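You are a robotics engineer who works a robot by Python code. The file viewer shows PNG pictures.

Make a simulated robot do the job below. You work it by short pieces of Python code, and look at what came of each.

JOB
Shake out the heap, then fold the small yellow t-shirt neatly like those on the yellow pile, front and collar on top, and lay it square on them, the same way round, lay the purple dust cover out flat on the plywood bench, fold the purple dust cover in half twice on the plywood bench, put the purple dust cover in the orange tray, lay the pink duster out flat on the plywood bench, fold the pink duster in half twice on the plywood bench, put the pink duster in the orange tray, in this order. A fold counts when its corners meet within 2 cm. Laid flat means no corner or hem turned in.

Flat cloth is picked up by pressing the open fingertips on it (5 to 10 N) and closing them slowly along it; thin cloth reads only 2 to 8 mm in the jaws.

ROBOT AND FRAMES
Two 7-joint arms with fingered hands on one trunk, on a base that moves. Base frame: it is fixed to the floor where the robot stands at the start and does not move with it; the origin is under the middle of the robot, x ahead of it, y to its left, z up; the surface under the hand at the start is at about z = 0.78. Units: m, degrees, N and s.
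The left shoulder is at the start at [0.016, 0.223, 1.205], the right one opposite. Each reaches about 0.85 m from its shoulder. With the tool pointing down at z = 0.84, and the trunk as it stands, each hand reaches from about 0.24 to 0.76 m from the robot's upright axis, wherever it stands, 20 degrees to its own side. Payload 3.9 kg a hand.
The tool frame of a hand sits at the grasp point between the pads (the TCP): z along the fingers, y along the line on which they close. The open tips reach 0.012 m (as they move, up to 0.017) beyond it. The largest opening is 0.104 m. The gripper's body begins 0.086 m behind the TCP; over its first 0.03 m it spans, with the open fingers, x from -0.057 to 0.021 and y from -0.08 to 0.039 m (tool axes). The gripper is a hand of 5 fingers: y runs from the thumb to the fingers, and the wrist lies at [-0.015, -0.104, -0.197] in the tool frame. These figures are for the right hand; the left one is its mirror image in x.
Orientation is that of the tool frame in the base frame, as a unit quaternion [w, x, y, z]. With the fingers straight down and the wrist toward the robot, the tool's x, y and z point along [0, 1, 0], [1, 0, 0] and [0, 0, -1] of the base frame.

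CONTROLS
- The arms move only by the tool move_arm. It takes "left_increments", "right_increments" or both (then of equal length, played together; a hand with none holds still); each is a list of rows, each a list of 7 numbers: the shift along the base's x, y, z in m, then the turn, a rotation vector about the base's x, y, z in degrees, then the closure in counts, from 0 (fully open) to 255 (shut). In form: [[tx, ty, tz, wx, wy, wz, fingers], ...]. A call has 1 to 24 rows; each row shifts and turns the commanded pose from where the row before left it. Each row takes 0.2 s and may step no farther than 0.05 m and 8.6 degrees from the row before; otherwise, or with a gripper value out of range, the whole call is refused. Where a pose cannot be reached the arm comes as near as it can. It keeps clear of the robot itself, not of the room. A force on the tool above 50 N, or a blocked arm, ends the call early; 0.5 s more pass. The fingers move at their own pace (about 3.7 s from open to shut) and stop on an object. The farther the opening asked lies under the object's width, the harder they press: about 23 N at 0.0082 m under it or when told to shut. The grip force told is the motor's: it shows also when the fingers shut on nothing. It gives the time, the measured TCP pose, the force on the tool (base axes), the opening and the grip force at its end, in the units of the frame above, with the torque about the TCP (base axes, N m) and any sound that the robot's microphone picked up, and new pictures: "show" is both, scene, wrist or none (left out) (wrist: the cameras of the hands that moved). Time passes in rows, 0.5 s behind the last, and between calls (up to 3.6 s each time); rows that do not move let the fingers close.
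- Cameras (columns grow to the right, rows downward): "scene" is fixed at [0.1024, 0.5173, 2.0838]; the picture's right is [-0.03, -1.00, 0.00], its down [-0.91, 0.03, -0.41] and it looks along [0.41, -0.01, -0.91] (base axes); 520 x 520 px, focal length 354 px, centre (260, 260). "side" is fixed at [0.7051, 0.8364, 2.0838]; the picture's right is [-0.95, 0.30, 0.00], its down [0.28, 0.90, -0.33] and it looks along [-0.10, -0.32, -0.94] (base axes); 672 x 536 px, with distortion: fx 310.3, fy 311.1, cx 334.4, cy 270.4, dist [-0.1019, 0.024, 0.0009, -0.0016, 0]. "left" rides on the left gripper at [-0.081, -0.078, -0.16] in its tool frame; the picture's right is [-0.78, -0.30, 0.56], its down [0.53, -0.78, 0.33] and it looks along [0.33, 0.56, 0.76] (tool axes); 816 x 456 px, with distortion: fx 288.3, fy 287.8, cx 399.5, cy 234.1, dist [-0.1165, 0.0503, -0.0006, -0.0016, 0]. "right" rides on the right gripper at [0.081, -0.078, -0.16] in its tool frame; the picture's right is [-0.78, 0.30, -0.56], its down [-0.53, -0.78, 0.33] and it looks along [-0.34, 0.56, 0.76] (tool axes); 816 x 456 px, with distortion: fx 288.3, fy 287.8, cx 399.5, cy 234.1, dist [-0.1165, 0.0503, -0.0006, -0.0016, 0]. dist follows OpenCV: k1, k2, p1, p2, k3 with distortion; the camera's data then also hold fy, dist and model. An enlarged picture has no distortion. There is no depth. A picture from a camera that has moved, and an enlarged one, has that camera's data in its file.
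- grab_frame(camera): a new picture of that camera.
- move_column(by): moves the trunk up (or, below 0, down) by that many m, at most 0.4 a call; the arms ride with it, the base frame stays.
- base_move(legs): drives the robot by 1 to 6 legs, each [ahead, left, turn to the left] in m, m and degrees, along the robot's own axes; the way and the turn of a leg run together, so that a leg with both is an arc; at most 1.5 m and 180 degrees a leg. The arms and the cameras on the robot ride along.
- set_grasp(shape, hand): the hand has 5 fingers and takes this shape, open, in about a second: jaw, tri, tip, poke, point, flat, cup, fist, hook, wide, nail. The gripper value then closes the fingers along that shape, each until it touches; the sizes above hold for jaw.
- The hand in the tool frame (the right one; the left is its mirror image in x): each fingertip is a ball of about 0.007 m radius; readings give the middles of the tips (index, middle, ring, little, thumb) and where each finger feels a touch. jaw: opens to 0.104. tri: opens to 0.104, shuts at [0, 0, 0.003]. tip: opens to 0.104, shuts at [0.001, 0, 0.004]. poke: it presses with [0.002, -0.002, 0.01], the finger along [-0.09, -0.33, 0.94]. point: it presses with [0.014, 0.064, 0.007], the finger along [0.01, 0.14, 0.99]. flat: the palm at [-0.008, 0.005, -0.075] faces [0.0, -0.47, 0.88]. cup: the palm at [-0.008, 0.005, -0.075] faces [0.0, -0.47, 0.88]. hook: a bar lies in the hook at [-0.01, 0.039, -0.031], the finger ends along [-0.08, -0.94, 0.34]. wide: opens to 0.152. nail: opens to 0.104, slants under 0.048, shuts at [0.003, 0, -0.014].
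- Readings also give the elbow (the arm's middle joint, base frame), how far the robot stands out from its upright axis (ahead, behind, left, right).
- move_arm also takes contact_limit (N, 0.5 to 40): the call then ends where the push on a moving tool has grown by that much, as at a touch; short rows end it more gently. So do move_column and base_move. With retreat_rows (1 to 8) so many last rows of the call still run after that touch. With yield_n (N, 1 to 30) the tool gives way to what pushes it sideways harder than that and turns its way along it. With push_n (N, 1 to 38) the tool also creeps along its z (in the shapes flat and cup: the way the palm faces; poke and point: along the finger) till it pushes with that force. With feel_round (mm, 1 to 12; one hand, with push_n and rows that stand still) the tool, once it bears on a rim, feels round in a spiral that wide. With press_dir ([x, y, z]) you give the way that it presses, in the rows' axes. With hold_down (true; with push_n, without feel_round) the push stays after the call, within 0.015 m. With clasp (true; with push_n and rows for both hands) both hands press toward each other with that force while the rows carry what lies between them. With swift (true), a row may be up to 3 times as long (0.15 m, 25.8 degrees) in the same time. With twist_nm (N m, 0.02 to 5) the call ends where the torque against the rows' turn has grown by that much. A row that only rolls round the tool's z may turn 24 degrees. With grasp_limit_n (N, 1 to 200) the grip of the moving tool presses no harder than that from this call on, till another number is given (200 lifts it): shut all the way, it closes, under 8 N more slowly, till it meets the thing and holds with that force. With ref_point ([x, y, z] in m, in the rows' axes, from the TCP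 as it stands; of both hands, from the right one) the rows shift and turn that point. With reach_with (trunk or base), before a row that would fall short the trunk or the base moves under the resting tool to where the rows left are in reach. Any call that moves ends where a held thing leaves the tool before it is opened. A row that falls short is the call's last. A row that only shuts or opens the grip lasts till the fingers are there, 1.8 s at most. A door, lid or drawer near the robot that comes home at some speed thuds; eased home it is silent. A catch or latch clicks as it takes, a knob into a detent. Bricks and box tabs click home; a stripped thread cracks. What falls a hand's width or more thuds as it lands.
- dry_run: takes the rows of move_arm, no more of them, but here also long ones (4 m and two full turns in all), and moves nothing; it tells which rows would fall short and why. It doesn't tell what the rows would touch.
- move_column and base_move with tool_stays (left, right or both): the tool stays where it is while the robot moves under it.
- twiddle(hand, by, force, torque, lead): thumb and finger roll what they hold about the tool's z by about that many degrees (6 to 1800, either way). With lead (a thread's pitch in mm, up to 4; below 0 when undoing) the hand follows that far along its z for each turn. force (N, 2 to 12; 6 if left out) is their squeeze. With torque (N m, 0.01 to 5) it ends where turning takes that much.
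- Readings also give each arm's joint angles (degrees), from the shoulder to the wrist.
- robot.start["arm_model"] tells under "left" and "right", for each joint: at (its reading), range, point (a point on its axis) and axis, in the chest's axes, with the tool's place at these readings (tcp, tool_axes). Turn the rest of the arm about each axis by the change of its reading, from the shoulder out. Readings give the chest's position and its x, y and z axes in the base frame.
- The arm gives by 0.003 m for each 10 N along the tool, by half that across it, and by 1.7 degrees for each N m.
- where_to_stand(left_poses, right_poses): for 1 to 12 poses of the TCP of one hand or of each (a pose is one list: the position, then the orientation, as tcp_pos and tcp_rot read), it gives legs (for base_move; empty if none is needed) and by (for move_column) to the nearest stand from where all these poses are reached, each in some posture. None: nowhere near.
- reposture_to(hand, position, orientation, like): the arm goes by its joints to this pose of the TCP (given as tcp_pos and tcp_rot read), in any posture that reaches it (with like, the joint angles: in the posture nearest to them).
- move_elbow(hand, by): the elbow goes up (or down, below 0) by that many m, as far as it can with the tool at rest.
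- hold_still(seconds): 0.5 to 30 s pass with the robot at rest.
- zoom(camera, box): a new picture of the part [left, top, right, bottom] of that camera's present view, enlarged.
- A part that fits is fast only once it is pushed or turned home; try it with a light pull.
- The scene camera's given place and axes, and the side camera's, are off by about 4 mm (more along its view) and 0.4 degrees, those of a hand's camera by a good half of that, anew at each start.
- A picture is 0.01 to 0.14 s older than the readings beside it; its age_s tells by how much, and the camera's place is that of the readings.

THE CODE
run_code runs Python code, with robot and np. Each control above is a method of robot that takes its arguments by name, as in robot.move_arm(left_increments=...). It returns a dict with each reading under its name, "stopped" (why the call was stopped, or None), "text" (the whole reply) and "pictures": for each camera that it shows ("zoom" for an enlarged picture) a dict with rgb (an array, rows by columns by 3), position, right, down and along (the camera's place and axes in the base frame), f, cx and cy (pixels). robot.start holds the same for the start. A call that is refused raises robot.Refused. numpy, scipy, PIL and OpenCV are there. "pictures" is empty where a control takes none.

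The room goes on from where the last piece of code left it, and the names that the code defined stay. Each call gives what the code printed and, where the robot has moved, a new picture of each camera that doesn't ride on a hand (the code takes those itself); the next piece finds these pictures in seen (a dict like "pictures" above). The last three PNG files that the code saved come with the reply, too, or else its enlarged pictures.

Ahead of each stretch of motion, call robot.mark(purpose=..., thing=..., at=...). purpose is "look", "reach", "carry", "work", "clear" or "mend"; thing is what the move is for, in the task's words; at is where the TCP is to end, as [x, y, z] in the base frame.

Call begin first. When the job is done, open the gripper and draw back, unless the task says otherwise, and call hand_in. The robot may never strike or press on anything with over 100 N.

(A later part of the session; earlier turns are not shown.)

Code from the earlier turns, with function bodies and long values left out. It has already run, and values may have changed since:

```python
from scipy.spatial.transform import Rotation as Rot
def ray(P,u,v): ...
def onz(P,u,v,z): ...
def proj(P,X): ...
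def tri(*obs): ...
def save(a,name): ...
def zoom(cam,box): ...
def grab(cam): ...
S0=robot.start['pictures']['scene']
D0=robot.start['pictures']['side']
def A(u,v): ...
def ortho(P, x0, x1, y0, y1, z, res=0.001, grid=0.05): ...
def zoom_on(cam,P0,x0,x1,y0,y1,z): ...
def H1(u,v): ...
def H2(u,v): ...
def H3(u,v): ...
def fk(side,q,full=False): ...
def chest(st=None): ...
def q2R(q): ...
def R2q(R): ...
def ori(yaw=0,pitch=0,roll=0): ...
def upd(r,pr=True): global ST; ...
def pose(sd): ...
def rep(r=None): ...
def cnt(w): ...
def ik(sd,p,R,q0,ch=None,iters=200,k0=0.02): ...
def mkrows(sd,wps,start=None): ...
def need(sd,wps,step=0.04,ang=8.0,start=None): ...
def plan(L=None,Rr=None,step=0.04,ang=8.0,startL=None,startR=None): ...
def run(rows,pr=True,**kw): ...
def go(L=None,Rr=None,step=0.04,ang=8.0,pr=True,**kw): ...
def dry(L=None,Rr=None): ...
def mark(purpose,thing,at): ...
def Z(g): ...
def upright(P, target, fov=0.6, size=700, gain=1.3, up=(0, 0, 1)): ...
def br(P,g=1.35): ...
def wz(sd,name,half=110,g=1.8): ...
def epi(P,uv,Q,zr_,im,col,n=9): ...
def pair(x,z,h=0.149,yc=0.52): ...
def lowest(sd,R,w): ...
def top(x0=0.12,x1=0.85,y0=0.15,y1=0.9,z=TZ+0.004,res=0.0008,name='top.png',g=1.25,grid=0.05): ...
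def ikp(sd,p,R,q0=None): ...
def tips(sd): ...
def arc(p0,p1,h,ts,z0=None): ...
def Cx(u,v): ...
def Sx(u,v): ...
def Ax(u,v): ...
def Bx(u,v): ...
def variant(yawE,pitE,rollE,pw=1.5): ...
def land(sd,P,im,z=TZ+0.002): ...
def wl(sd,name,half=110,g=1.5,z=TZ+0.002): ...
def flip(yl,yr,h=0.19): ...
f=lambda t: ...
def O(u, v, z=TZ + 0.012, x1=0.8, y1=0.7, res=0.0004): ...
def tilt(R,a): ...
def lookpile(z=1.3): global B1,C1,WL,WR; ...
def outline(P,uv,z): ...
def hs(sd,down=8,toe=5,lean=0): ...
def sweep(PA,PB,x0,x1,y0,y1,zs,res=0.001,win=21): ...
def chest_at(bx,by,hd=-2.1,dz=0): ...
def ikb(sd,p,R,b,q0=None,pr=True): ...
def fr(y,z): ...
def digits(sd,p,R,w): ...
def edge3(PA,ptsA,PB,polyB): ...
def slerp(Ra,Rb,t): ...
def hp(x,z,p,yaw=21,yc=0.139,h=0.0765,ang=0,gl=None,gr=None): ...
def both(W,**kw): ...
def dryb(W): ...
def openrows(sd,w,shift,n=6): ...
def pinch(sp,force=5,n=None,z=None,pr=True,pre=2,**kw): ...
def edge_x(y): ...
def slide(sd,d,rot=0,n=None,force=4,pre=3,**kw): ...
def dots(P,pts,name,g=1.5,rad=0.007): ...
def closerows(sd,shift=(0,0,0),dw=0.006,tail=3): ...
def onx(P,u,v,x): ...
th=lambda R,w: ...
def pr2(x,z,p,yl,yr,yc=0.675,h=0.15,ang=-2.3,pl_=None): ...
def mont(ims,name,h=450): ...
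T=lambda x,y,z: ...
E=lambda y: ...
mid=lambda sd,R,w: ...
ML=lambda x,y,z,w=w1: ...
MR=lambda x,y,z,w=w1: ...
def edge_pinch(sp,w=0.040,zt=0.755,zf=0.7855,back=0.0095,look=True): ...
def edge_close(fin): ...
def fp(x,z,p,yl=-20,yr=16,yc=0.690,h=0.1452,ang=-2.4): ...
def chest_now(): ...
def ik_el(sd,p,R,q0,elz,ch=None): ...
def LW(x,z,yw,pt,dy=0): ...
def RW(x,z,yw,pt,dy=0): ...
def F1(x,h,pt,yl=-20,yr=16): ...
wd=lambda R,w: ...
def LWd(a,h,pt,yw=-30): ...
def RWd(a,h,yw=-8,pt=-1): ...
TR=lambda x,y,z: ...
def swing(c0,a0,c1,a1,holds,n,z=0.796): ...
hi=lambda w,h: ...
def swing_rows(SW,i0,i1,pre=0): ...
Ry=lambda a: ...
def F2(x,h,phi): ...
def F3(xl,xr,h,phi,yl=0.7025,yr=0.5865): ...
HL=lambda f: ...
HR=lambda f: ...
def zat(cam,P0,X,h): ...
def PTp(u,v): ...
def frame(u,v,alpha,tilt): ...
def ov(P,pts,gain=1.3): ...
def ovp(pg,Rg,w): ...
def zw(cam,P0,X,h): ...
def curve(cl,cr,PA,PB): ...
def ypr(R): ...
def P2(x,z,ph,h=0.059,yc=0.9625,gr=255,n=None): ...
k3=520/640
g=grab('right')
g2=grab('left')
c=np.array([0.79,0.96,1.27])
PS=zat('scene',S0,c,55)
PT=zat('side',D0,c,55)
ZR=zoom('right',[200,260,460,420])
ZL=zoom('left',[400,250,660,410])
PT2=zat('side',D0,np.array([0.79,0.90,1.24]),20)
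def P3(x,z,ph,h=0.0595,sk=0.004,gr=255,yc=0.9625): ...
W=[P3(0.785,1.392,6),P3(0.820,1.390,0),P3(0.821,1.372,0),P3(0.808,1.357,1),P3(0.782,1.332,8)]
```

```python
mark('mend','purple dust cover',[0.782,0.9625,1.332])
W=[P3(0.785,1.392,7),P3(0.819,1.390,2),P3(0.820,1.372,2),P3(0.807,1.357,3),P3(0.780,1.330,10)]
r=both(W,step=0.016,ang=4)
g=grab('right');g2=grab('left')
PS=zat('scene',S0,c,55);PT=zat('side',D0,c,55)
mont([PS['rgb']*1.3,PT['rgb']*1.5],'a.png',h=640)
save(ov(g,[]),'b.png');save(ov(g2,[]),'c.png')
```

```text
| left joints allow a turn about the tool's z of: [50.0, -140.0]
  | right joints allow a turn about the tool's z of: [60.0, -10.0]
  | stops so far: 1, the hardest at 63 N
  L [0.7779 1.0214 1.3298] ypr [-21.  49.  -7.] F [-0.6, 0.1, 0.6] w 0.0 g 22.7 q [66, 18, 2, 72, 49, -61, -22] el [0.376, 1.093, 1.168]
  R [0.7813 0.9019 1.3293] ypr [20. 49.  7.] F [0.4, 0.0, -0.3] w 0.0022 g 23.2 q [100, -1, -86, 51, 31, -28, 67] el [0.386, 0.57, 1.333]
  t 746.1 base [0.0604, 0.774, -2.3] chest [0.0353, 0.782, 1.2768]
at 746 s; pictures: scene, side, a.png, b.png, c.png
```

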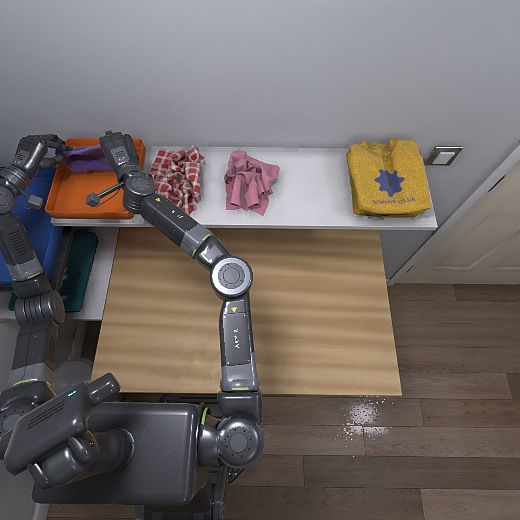

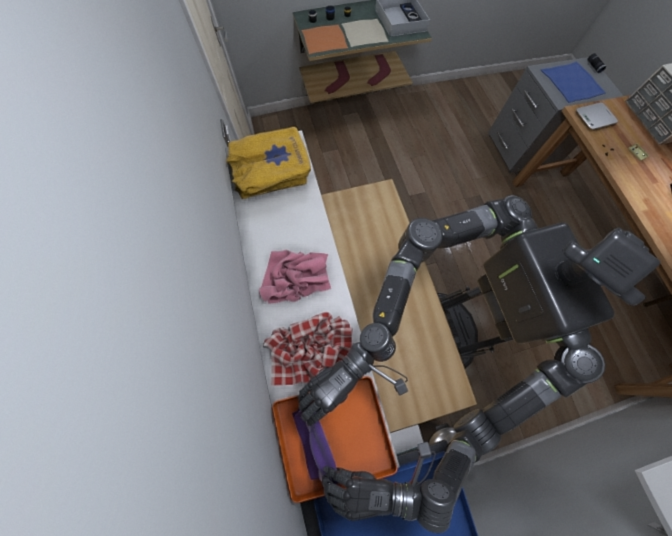

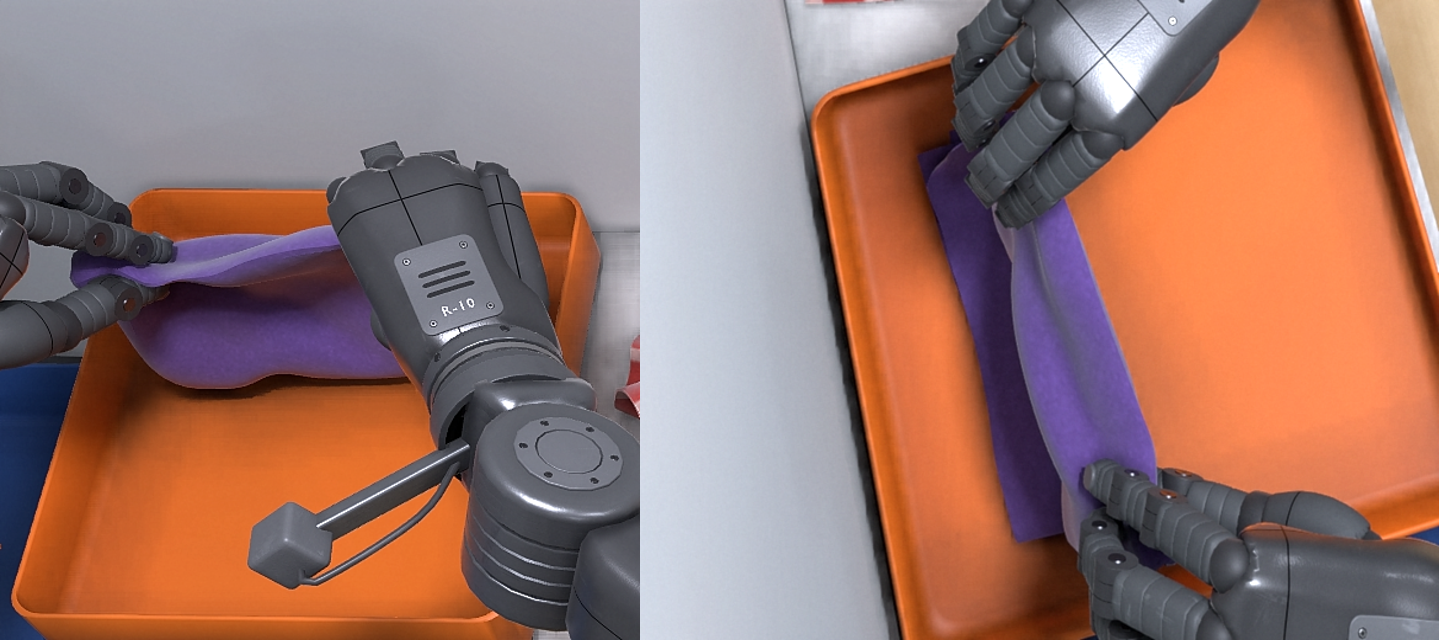

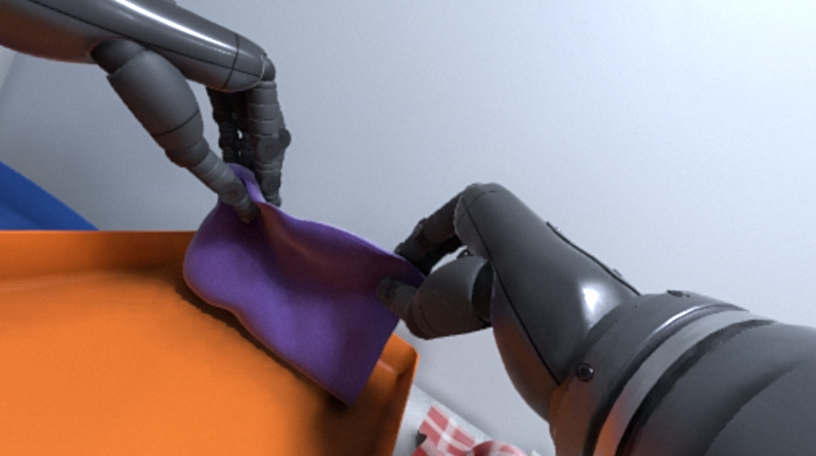

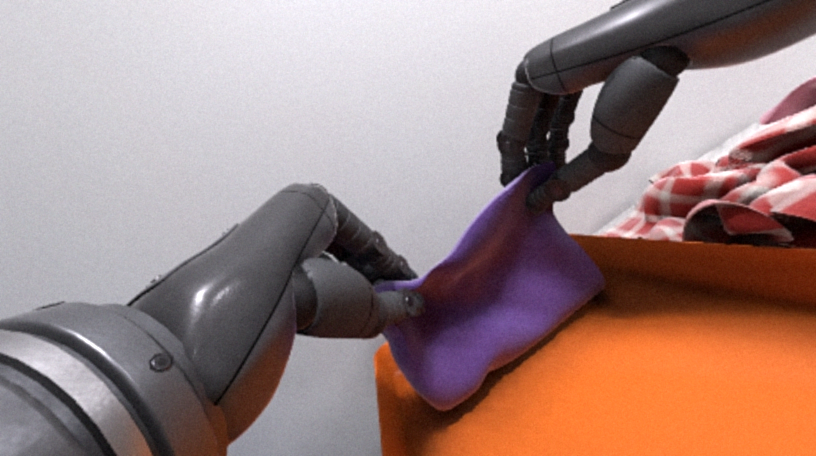

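```python
mark('carry','purple dust cover',[0.705,0.9645,1.268])
r=both([P3(0.742,1.295,22,sk=0.002),P3(0.706,1.267,36,sk=0.0)],step=0.014,ang=4,contact_limit=6)
mark('clear','purple dust cover',[0.70,0.9645,1.27])
if not r.get('stopped'):
    L,R=P3(0.702,1.269,38,sk=0,gr=cnt(0.034));r=both([(L+(4,),R+(4,))])
g=grab('right');g2=grab('left')
c=np.array([0.75,0.96,1.25])
PS=zat('scene',S0,c,55);PT=zat('side',D0,c,55)
mont([PS['rgb']*1.3,PT['rgb']*1.5],'a.png',h=640)
save(ov(g,[]),'b.png');save(ov(g2,[]),'c.png')
```

```text
| left joints allow a turn about the tool's z of: [70.0, -130.0]
  | right joints allow a turn about the tool's z of: [60.0, -60.0]
  | stops so far: 1, the hardest at 63 N
  L [0.7079 1.0235 1.267 ] ypr [-15.  24. -17.] F [-0.5, -0.1, 0.5] w 0.0 g 22.6 q [64, 22, 1, 80, 46, -87, -2] el [0.367, 1.11, 1.159]
  R [0.7038 0.9047 1.2677] ypr [15. 24. 16.] F [0.4, -0.1, -0.6] w 0.0019 g 22.5 q [101, 3, -86, 64, 60, -47, 60] el [0.384, 0.546, 1.343]
  t 750.4 base [0.0604, 0.774, -2.3] chest [0.0349, 0.782, 1.2761]
  | left joints allow a turn about the tool's z of: [70.0, -80.0]
  | right joints allow a turn about the tool's z of: [60.0, -60.0]
  | stops so far: 1, the hardest at 63 N
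  L [0.7047 1.0236 1.2689] ypr [-15.  22. -17.] F [-0.3, -0.1, 0.4] w 0.0346 g 0.1 q [65, 22, 0, 79, 45, -89, -2] el [0.37, 1.111, 1.168]
  R [0.6999 0.9051 1.2684] ypr [14. 22. 17.] F [0.2, -0.4, -0.5] w 0.035 g 0.1 q [102, 3, -85, 63, 62, -48, 58] el [0.383, 0.547, 1.344]
  t 751.9 base [0.0604, 0.774, -2.3] chest [0.0349, 0.7819, 1.2761]
at 752 s; pictures: scene, side, a.png, b.png, c.png
```

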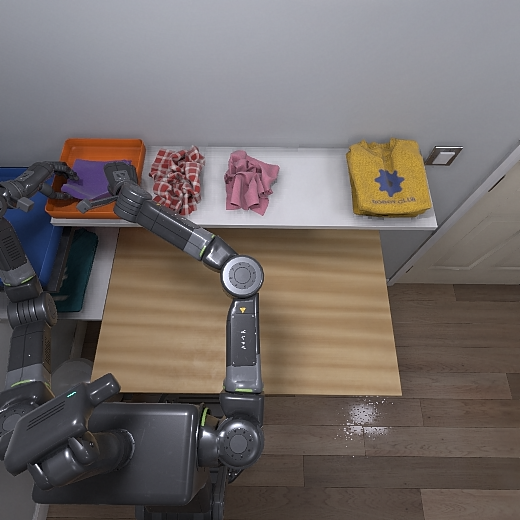

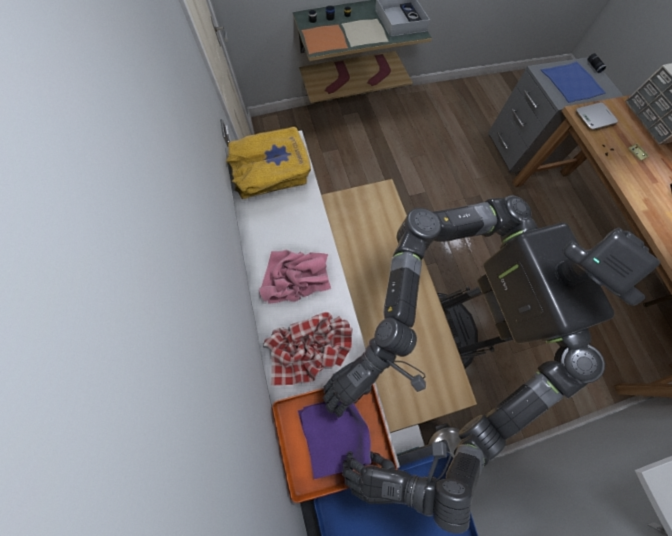

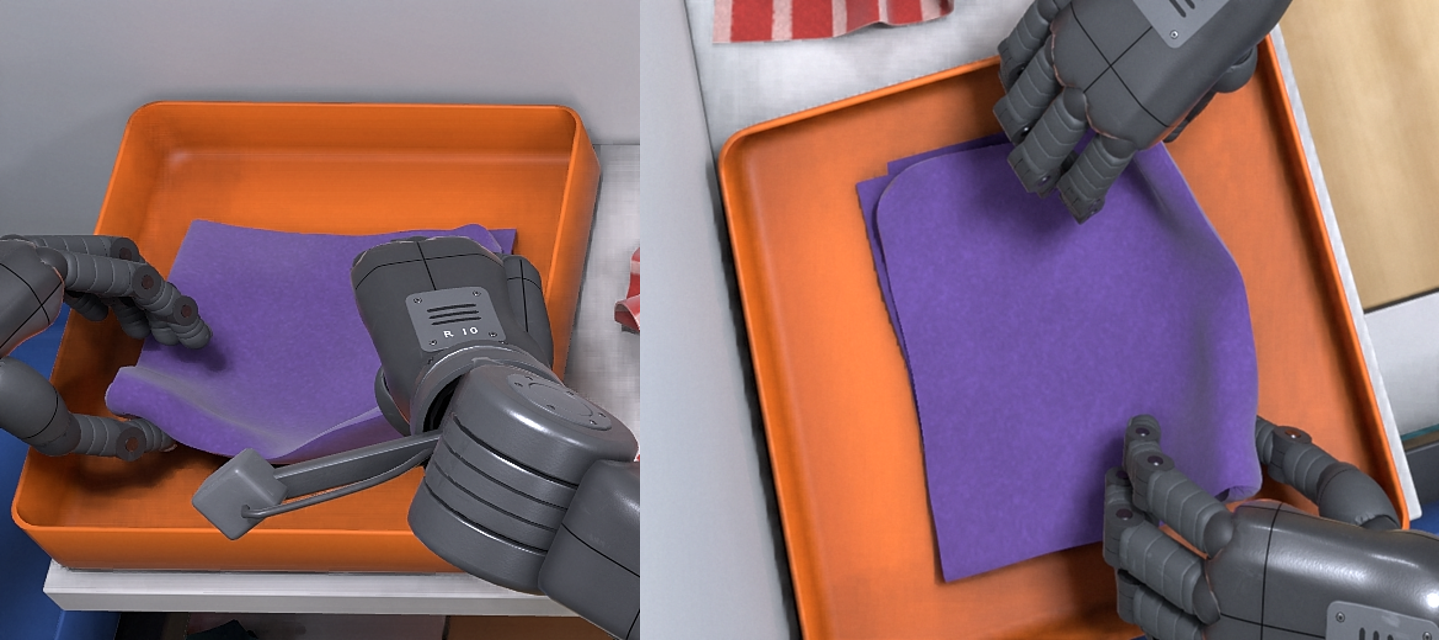

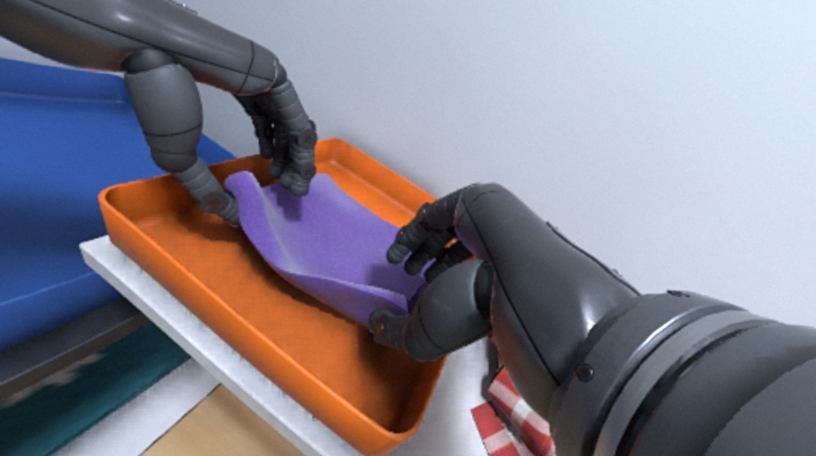

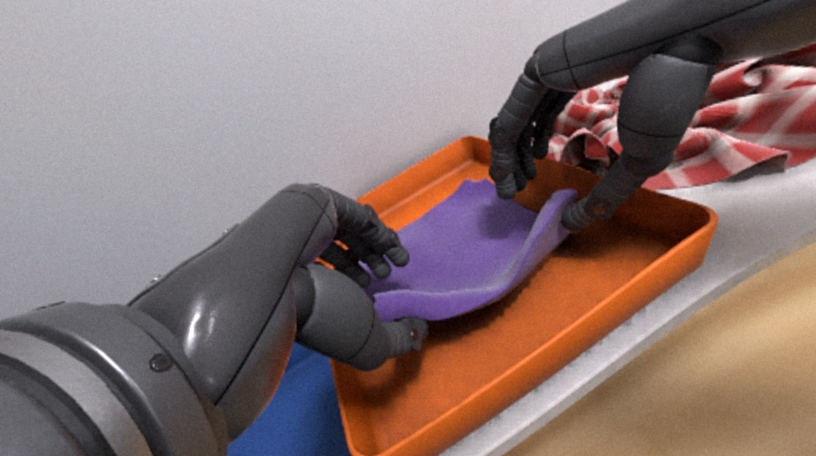

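```python
mark('clear','purple dust cover',[0.62,0.9645,1.35])
gr=cnt(0.034)
r=both([P3(0.683,1.279,40,h=0.062,sk=0,gr=gr),P3(0.665,1.30,38,h=0.068,sk=0,gr=gr),P3(0.635,1.345,30,h=0.085,sk=0,gr=gr)],step=0.016,ang=4)
g=grab('right');g2=grab('left')
PS=zat('scene',S0,c,50);PT=zat('side',D0,c,50)
mont([PS['rgb']*1.3,PT['rgb']*1.5],'a.png',h=640)
cc=np.array([0.82,0.89,1.24])
PS2=zat('scene',S0,cc,16);PT2=zat('side',D0,cc,16)
mont([PS2['rgb']*1.6,PT2['rgb']*1.9],'b.png',h=640)
ZL=zw('left',g2,cc,70);ZR=zw('right',g,cc,70);save(np.vstack([ov(ZL,[],1.6),ov(ZR,[],1.6)]),'c.png')
```

```text
| left joints allow a turn about the tool's z of: [90.0, -160.0]
  | right joints allow a turn about the tool's z of: [90.0, -100.0]
  | stops so far: 1, the hardest at 63 N
  L [0.6381 1.0522 1.345 ] ypr [-15.  30. -15.] F [-0.6, 0.1, 0.2] w 0.0346 g 0.0 q [66, 26, 6, 93, 50, -96, 2] el [0.362, 1.138, 1.177]
  R [0.6311 0.8822 1.3448] ypr [16. 29. 14.] F [0.2, -0.1, -0.3] w 0.035 g 0.0 q [109, 12, -83, 84, 56, -56, 70] el [0.365, 0.494, 1.387]
  t 754.1 base [0.0604, 0.774, -2.3] chest [0.0341, 0.7818, 1.2769]
at 754 s; pictures: scene, side, a.png, b.png, c.png
```

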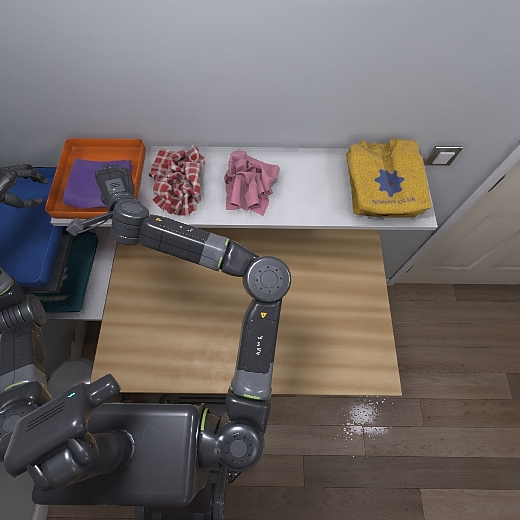

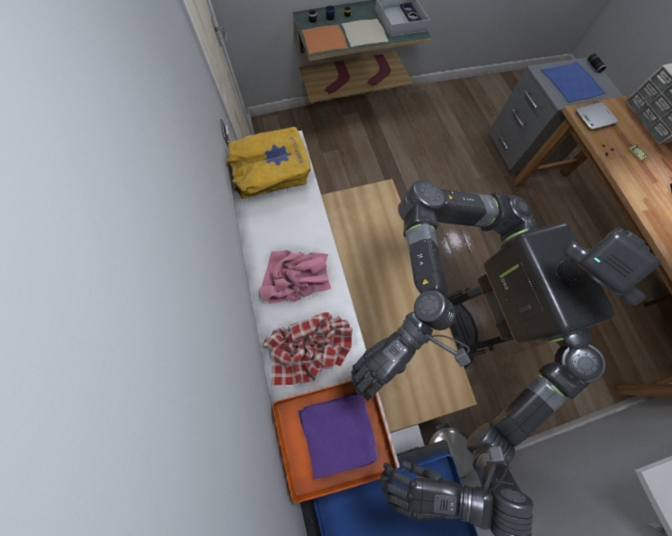

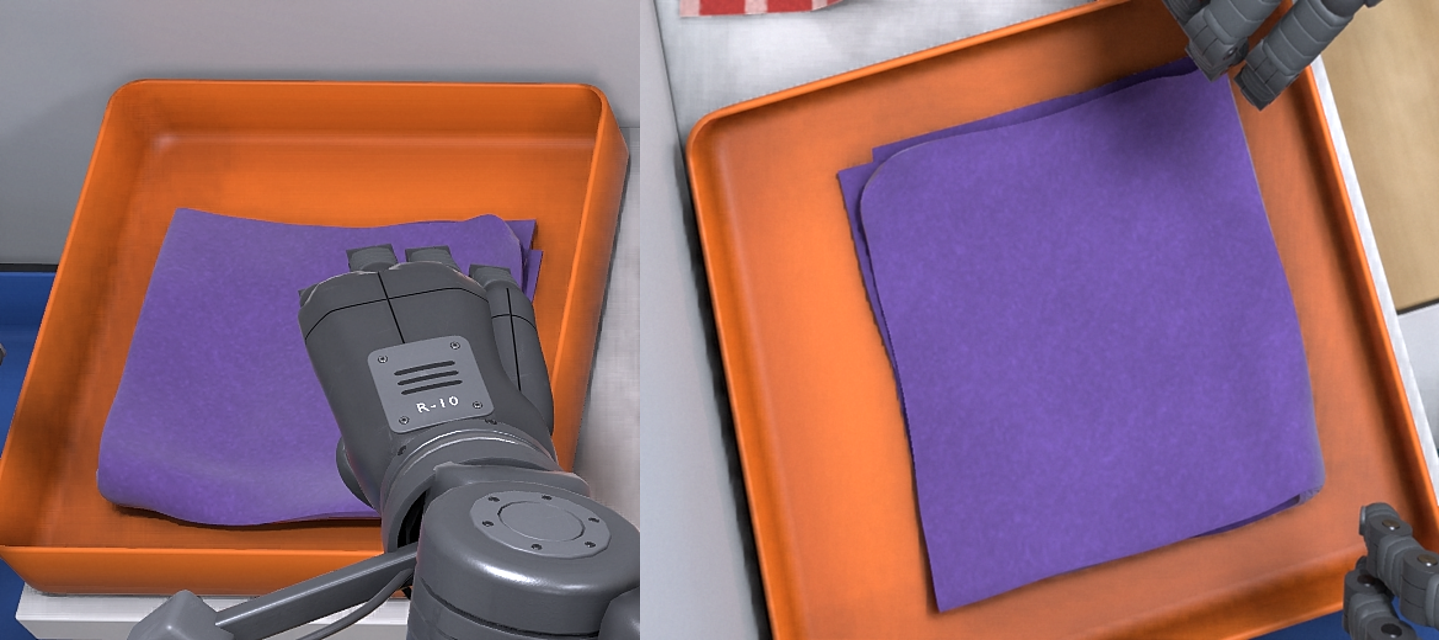

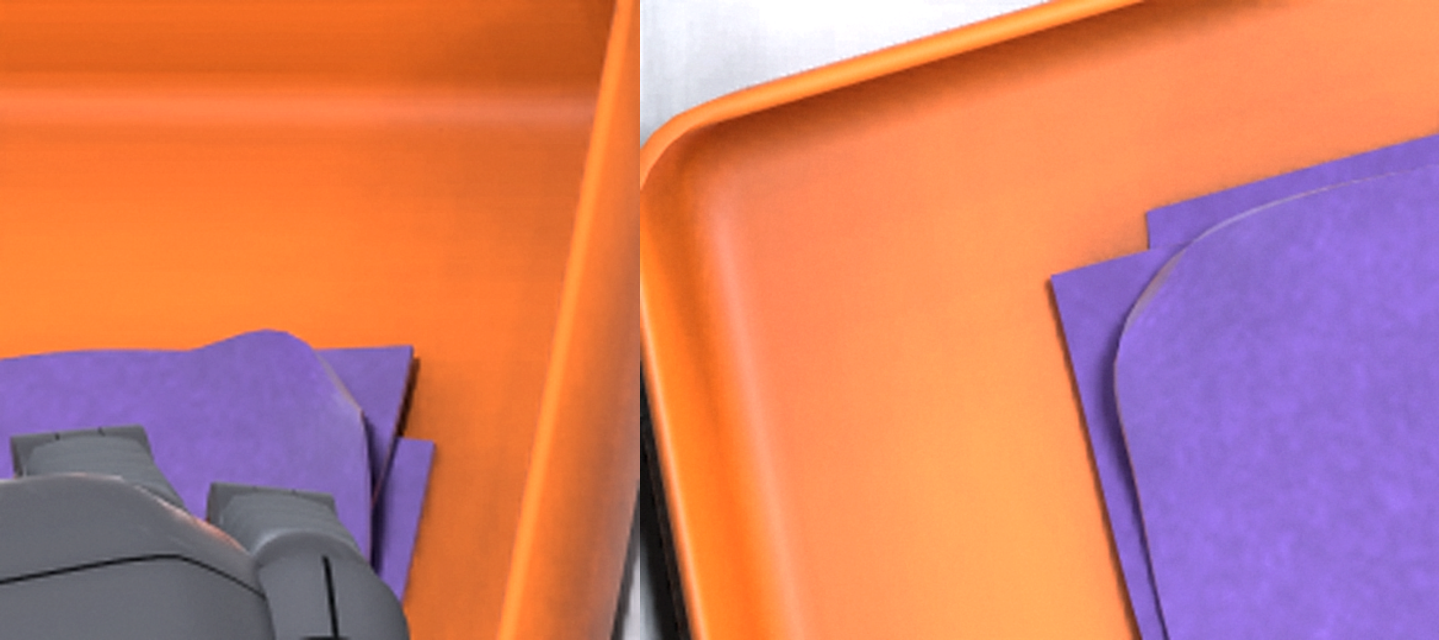

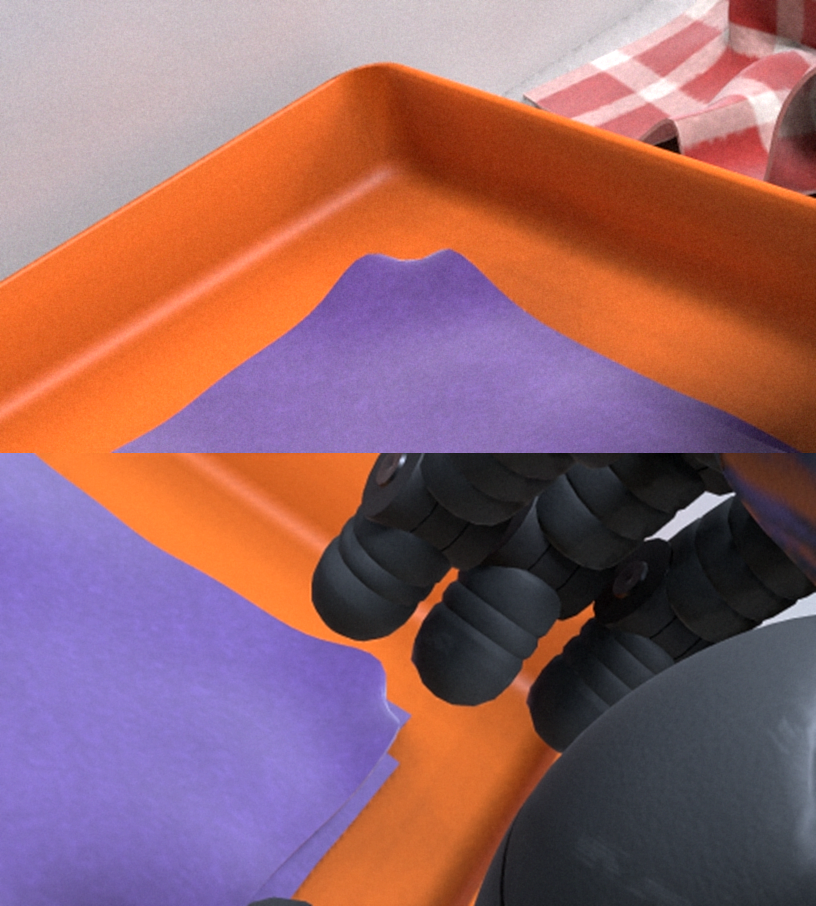

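```python
print('peak far',tri((ZL,372,255),(ZR,372,652-453),(PS2,272*k3,330*k3)))
print('peak right',tri((ZL,450,250),(ZR,398,724-453),(PS2,362*k3,410*k3)))
print('A',tri((ZR,410,717-453),(PS2,412*k3,346*k3),(PT2,*PTp(1051,275))))
print('B',tri((ZR,398,762-453),(PS2,435*k3,442*k3),(PT2,*PTp(1147,211))))
print('A',onz(PT2,*PTp(1051,275),1.237),'B',onz(PT2,*PTp(1147,211),1.234))
for p in ((1115,380),(1130,310),(1180,250),(1250,208),(1165,640),(1438,160)): print(p,onz(PT2,*PTp(*p),1.245))
ZR2=zw('right',g,cc,25);ZL2=zw('left',g2,cc,30);PS3=zat('scene',S0,np.array([0.822,0.888,1.243]),9)
save(ov(ZR2,[],1.5),'a.png');save(ov(ZL2,[],1.8),'b.png')
```

```text
peak far (array([0.8194, 0.9   , 1.2395]), [0.0008, 0.0019, 0.0013])
peak right (array([0.8066, 0.8855, 1.2356]), [0.0004, 0.0009, 0.0005])
A (array([0.8204, 0.8833, 1.2308]), [0.0018, 0.0032, 0.0019])
B (array([0.8046, 0.8793, 1.2281]), [0.0021, 0.0034, 0.0019])
A [0.8179 0.8839 1.237 ] B [0.8023 0.8799 1.234 ]
(1115, 380) [0.8116 0.8998 1.245 ]
(1130, 310) [0.807  0.8915 1.245 ]
(1180, 250) [0.7978 0.8859 1.245 ]
(1250, 208) [0.7863 0.8835 1.245 ]
(1165, 640) [0.8137 0.9349 1.245 ]
(1438, 160) [0.7579 0.8856 1.245 ]
at 754 s; pictures: a.png, b.png
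```

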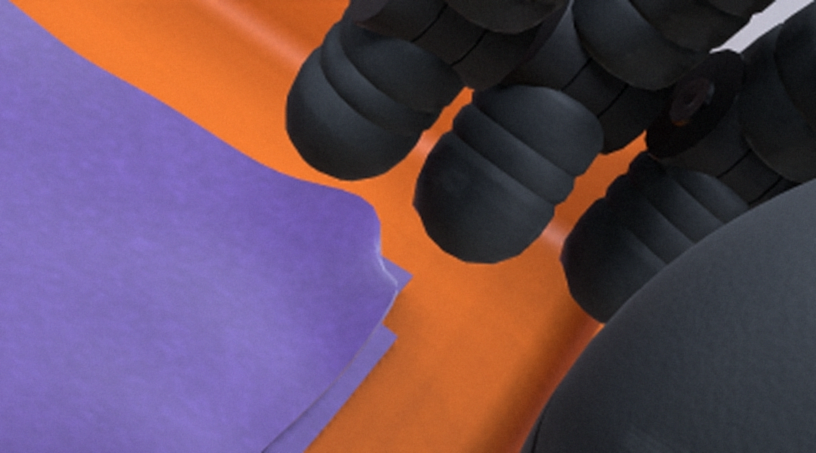

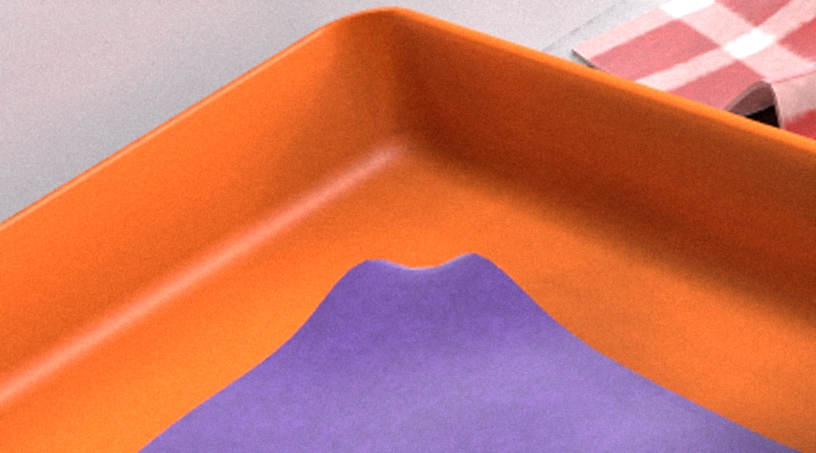

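```python
def spreadR(yaw,tilt,pitch=0):
    a=np.radians(yaw);y=np.array([np.cos(a),np.sin(a),0]);s=np.array([-np.sin(a),np.cos(a),0]);t=np.radians(tilt)
    z=s*np.sin(t)+np.array([0,0,-np.cos(t)]);x=np.cross(y,z);R=np.stack([x,y,z],1)
    return Rot.from_rotvec(-s*np.radians(pitch)).as_matrix()@R
Rs=spreadR(-39,27,1)
idxL=lambda R,w:R@np.array([-0.006,w/2+0.007,0.004])
w0=0.018
tip=np.array([0.8175,0.886,1.242]);ps=tip-idxL(Rs,w0);print(ps,ypr(Rs))
digits('left',ps,Rs,w0)
ikb('left',ps,Rs,(0.0604,0.774,-2.3,0.075));ikb('left',ps+[0,0,0.03],Rs,(0.0604,0.774,-2.3,0.075))
Rr0=pose('right')[1]
WL=[(np.array([0.69,1.02,1.34]),slerp(pose('left')[1],Rs,0.35) if False else pose('left')[1],cnt(0.03)),(ps+[-0.005,0.005,0.028],Rs,cnt(w0))]
WR=[(np.array([0.59,0.80,1.36]),HR(25),cnt(0.04)),(np.array([0.56,0.68,1.36]),HR(15),cnt(0.056))]
dry(WL,WR); print(r['text'][:900])
```

```text
[0.8072 0.8989 1.248 ] [-39.   1.  27.]
   idx [0.818 0.886 1.242]   mid [0.827 0.898 1.25 ]   ring [0.835 0.908 1.261]   lit [0.839 0.914 1.28 ]   th [0.796 0.91  1.245]   ringPIP [0.842 0.883 1.298]   litPIP [0.845 0.892 1.314]   thIP [0.77  0.916 1.267]   thB [0.745 0.92  1.291]   wrist [0.676 0.907 1.429]   cam [0.654 0.837 1.352]
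l [0.807 0.899 1.248] [82, 5, -38, 40, 32, -69, -25] err 0.0 0.0 el [0.41 1.01 1.32] wr [0.68 0.91 1.43]
l [0.807 0.899 1.278] [86, 5, -38, 37, 33, -70, -26] err 0.0 0.0 el [0.41 1.   1.35] wr [0.68 0.91 1.46]
every row is in reach
clock: 754.1
left_tcp_pos: [0.6381, 1.0522, 1.345]
left_tcp_rot: [0.279, 0.782, 0.554, 0.055]
left_wrist_force: [-0.6, 0.1, 0.2]
left_ft_torque: [0.02, -0.03, 0.04]
left_width: 0.0346
left_gripper_force: 0.0
left_shape: jaw
left_fingertips: [[-0.0057, 0.0236, 0.0036], [0.0115, 0.0234, 0.0041], [0.028, 0.0237, -0.0003], [0.0422, 0.0265, -0.0122], [-0.0003, -0.0258, 0.0032]]
left_joint angles: [66.1, 26.4, 5.7, 93.1, 50.4, -96.3, 2.4]
left_elbow: [0.362, 1.138, 1.177]
right_tcp_pos: [0.6311, 0.8822, 1.3448]
right_tcp_rot: [0.055, 0.554, 0.784, 0.274]
right_wrist_force: [0.2, -0.1, -0.3]
right_ft_torque: [0.08, -0.03, 0.03]
right_width: 0.035
right_gripper_force: 0.0
right_shape: jaw
right_fingertips: [[0.0067, 0.0242, 0.0044], [-0.0111, 0.0243, 0.0038], [-0.028, 0.0235, 0.0001], [-0.0435, 0.026, -0.0119], [-0.0001, -0.0248, 0.0029]]
right_joint angles: [109.3, 12.1, -83.0, 84.4, 56.0, -56.
at 754 s; pictures: scene, side
```

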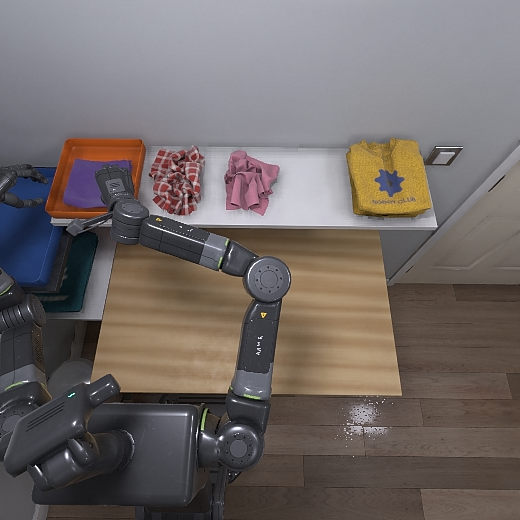

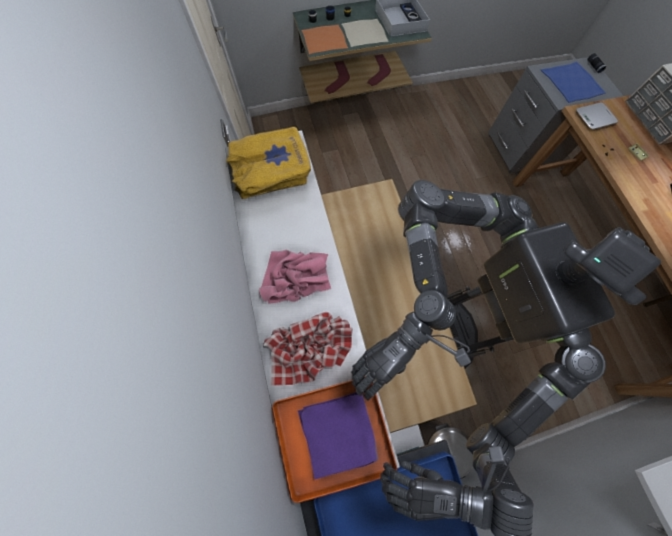

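```python
mark('mend','purple dust cover',ps.tolist())
WL=[(np.array([0.69,1.02,1.34]),slerp(pose('left')[1],Rs,0.35),cnt(0.03)),(ps+[-0.002,0.002,0.024],Rs,cnt(w0))]
r=go(WL,WR,step=0.03,ang=6)
def views(cc,hs_=16,hw=60,pts=[],gain=1.7):
    global g,g2,PS2,PT2,ZL,ZR
    g=grab('right');g2=grab('left')
    PS2=zat('scene',S0,cc,hs_);PT2=zat('side',D0,cc,hs_)
    mont([ov(PS2,pts,gain),ov(PT2,pts,gain+0.2)],'a.png',h=640)
    ZL=zw('left',g2,cc,hw);save(ov(ZL,pts,gain),'b.png')
    try:
        ZR=zw('right',g,cc,hw*0.6);save(ov(ZR,pts,gain),'c.png')
    except Exception as e: print('no right view',e)
T=tips('left');print(T)
views(cc,pts=[(T[0],(255,0,0)),(T[4],(0,255,0)),([0.8204,0.8833,1.235],(255,255,0))])
```

```text
| left joints allow a turn about the tool's z of: [0.0, -70.0]
  | right joints allow a turn about the tool's z of: [120.0, -20.0]
  | stops so far: 1, the hardest at 63 N
  L [0.8057 0.8995 1.2725] ypr [-39.   1.  27.] F [-0.3, 0.2, 0.7] w 0.0158 g 0.0 q [97, 0, -32, 24, 30, -72, -32] el [0.4029, 0.977, 1.332]
  R [0.5604 0.6792 1.3595] ypr [19. 44.  9.] F [1.2, 0.1, -0.3] w 0.0538 g 0.1 q [108, 52, -81, 121, 47, -49, 70] el [0.258, 0.301, 1.348]
  t 757.4 base [0.0604, 0.774, -2.3] chest [0.0345, 0.7792, 1.277]
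[[0.8155 0.886  1.2665]
 [0.8263 0.8988 1.2744]
 [0.8336 0.9078 1.2852]
 [0.8402 0.9119 1.3017]
 [0.7939 0.9111 1.2685]]
at 757 s; pictures: scene, side, a.png, b.png, c.png
```

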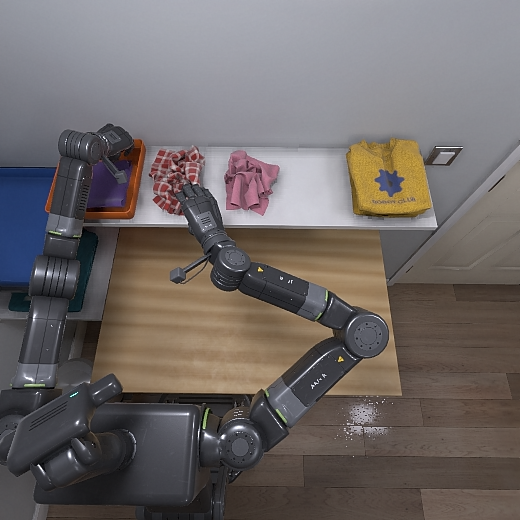

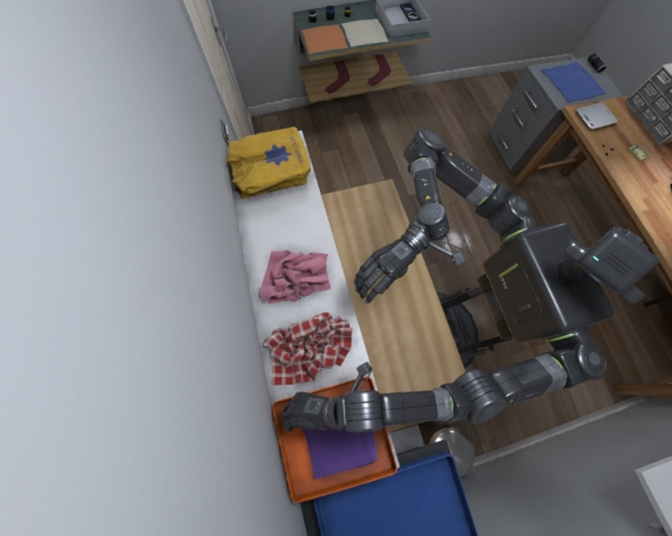

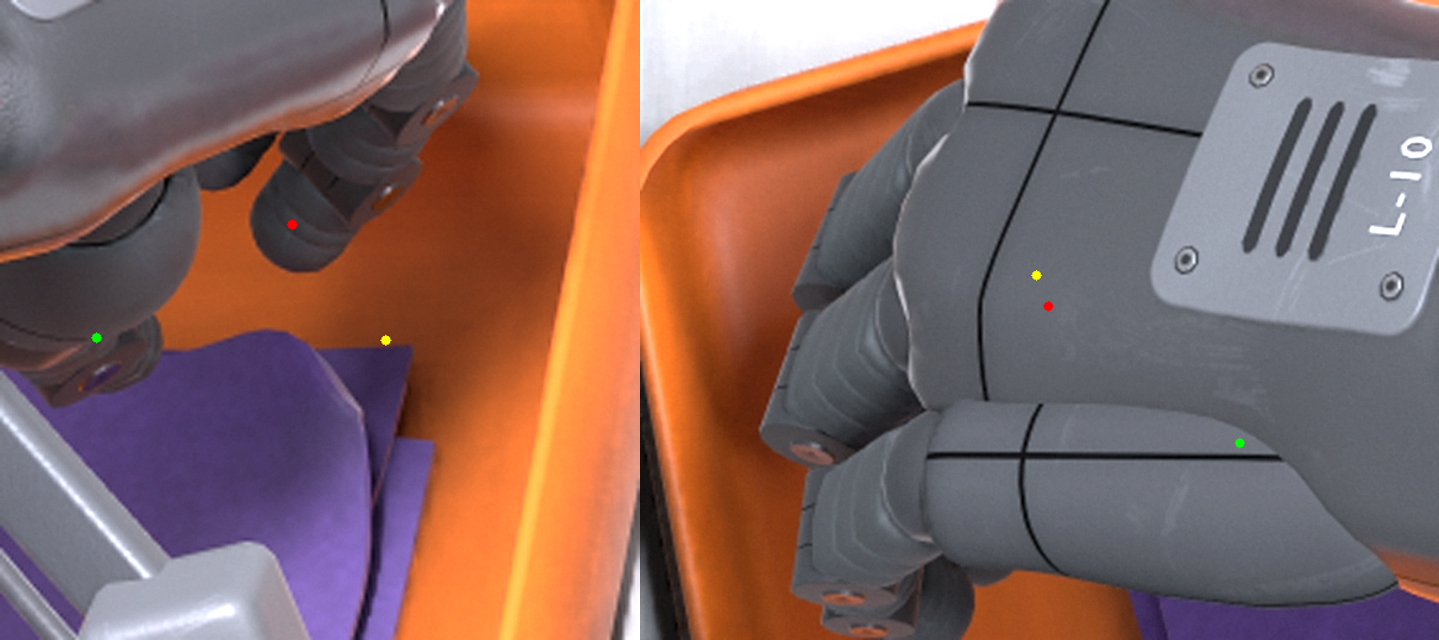

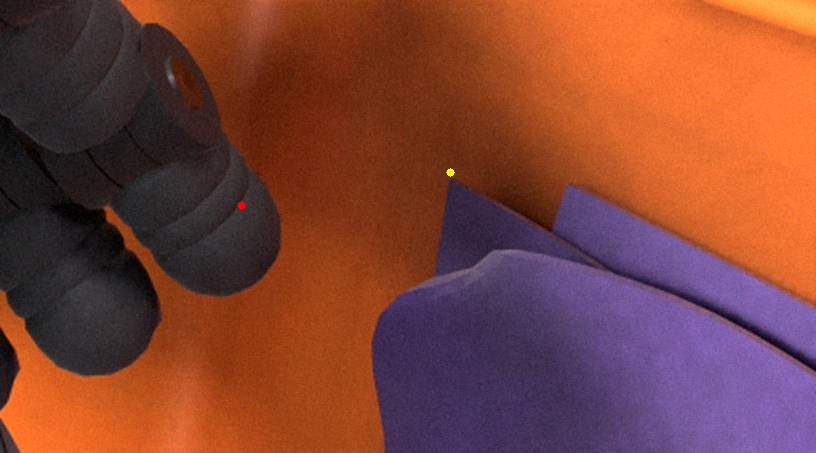

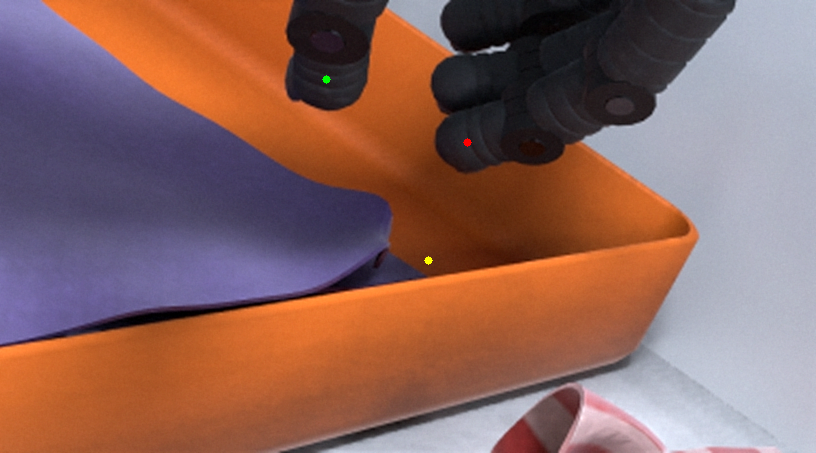

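```python
ZR3=zw('right',g,np.array([0.81,0.892,1.238]),14);save(ov(ZR3,[],2.6),'c.png')
ZL3=zw('left',g2,np.array([0.812,0.89,1.238]),35);save(ov(ZL3,[],2.3),'b.png')
print('A',tri((ZL,450,179),(ZR,428,276),(PS2,412*k3,346*k3)),tri((ZL,450,179),(ZR,428,276)))
print('idx',tri((ZL,222,235),(ZR,463,143),(PS2,298*k3,226*k3)),tri((ZL,222,235),(ZR,463,143)))
print('peak right',tri((ZL,497,251),(ZR,388,243),(PS2,362*k3,410*k3)),tri((ZL,497,251),(ZR,388,243)))
print('peak far',tri((ZL,395,298),(ZR,388,205)))
```

```text
A (array([0.8249, 0.8836, 1.2297]), [0.0021, 0.0001, 0.0022]) (array([0.8295, 0.8862, 1.2275]), [0.0004, 0.0004])
idx (array([0.8175, 0.8879, 1.2653]), [0.0026, 0.0004, 0.0022]) (array([0.826 , 0.8922, 1.2615]), [0.0005, 0.0005])
peak right (array([0.8035, 0.8854, 1.2403]), [0.002, 0.0003, 0.0023]) (array([0.8063, 0.8876, 1.2389]), [0.0006, 0.0006])
peak far (array([0.8182, 0.8974, 1.2417]), [0.0002, 0.0002])
at 757 s; pictures: c.png, b.png
```

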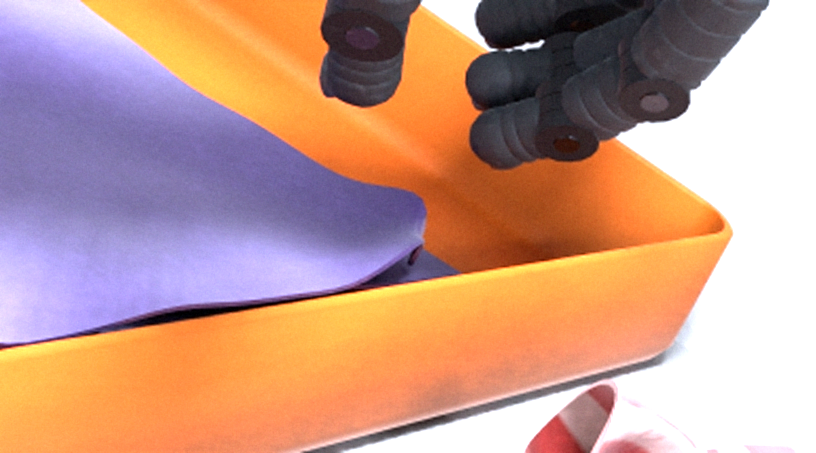

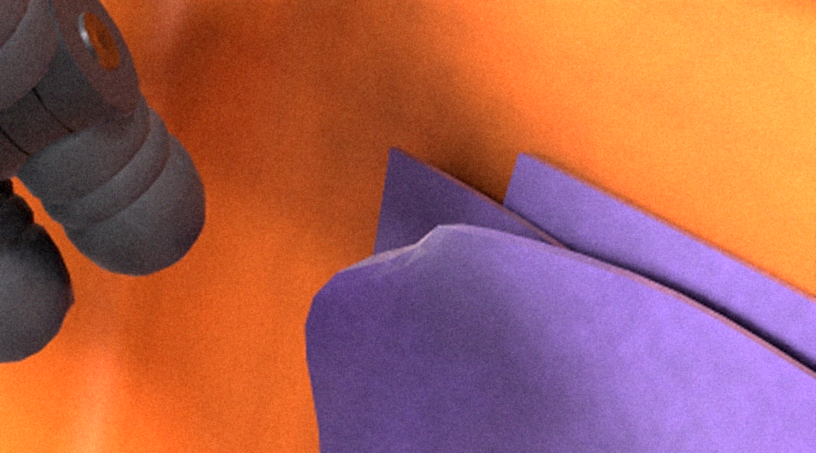

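```python
pl,Rl=pose('left');Rs=spreadR(-39,27,0)
pt=pl+[0.0024,-0.002,-0.018]
r=go([(pt,Rs,cnt(w0),3),(pt+[0,0,-0.012],Rs,cnt(w0),6)],None,contact_limit=2.0)
print([l for l in r['text'].split('\n') if 'touch' in l or 'feel' in l])
T=tips('left');print(T)
views(cc)
```

```text
| left joints allow a turn about the tool's z of: [0.0, -70.0]
  | stops so far: 1, the hardest at 63 N
  L [0.8073 0.8988 1.2426] ypr [-39.   0.  27.] F [-0.2, 0.3, 0.8] w 0.0158 g 0.1 q [92, 1, -33, 30, 29, -72, -30] el [0.407, 0.984, 1.304]
  R [0.5602 0.679  1.3598] ypr [19. 44.  9.] F [0.4, 0.2, -0.1] w 0.0538 g 0.0 q [108, 52, -81, 121, 47, -49, 70] el [0.257, 0.301, 1.349]
  t 760.3 base [0.0604, 0.774, -2.3] chest [0.0344, 0.7789, 1.2771]
[]
[[0.8173 0.8854 1.2365]
 [0.8279 0.8983 1.2446]
 [0.8351 0.9072 1.2554]
 [0.8416 0.9112 1.272 ]
 [0.7954 0.9103 1.2386]]
at 760 s; pictures: scene, side, a.png, b.png, c.png
```

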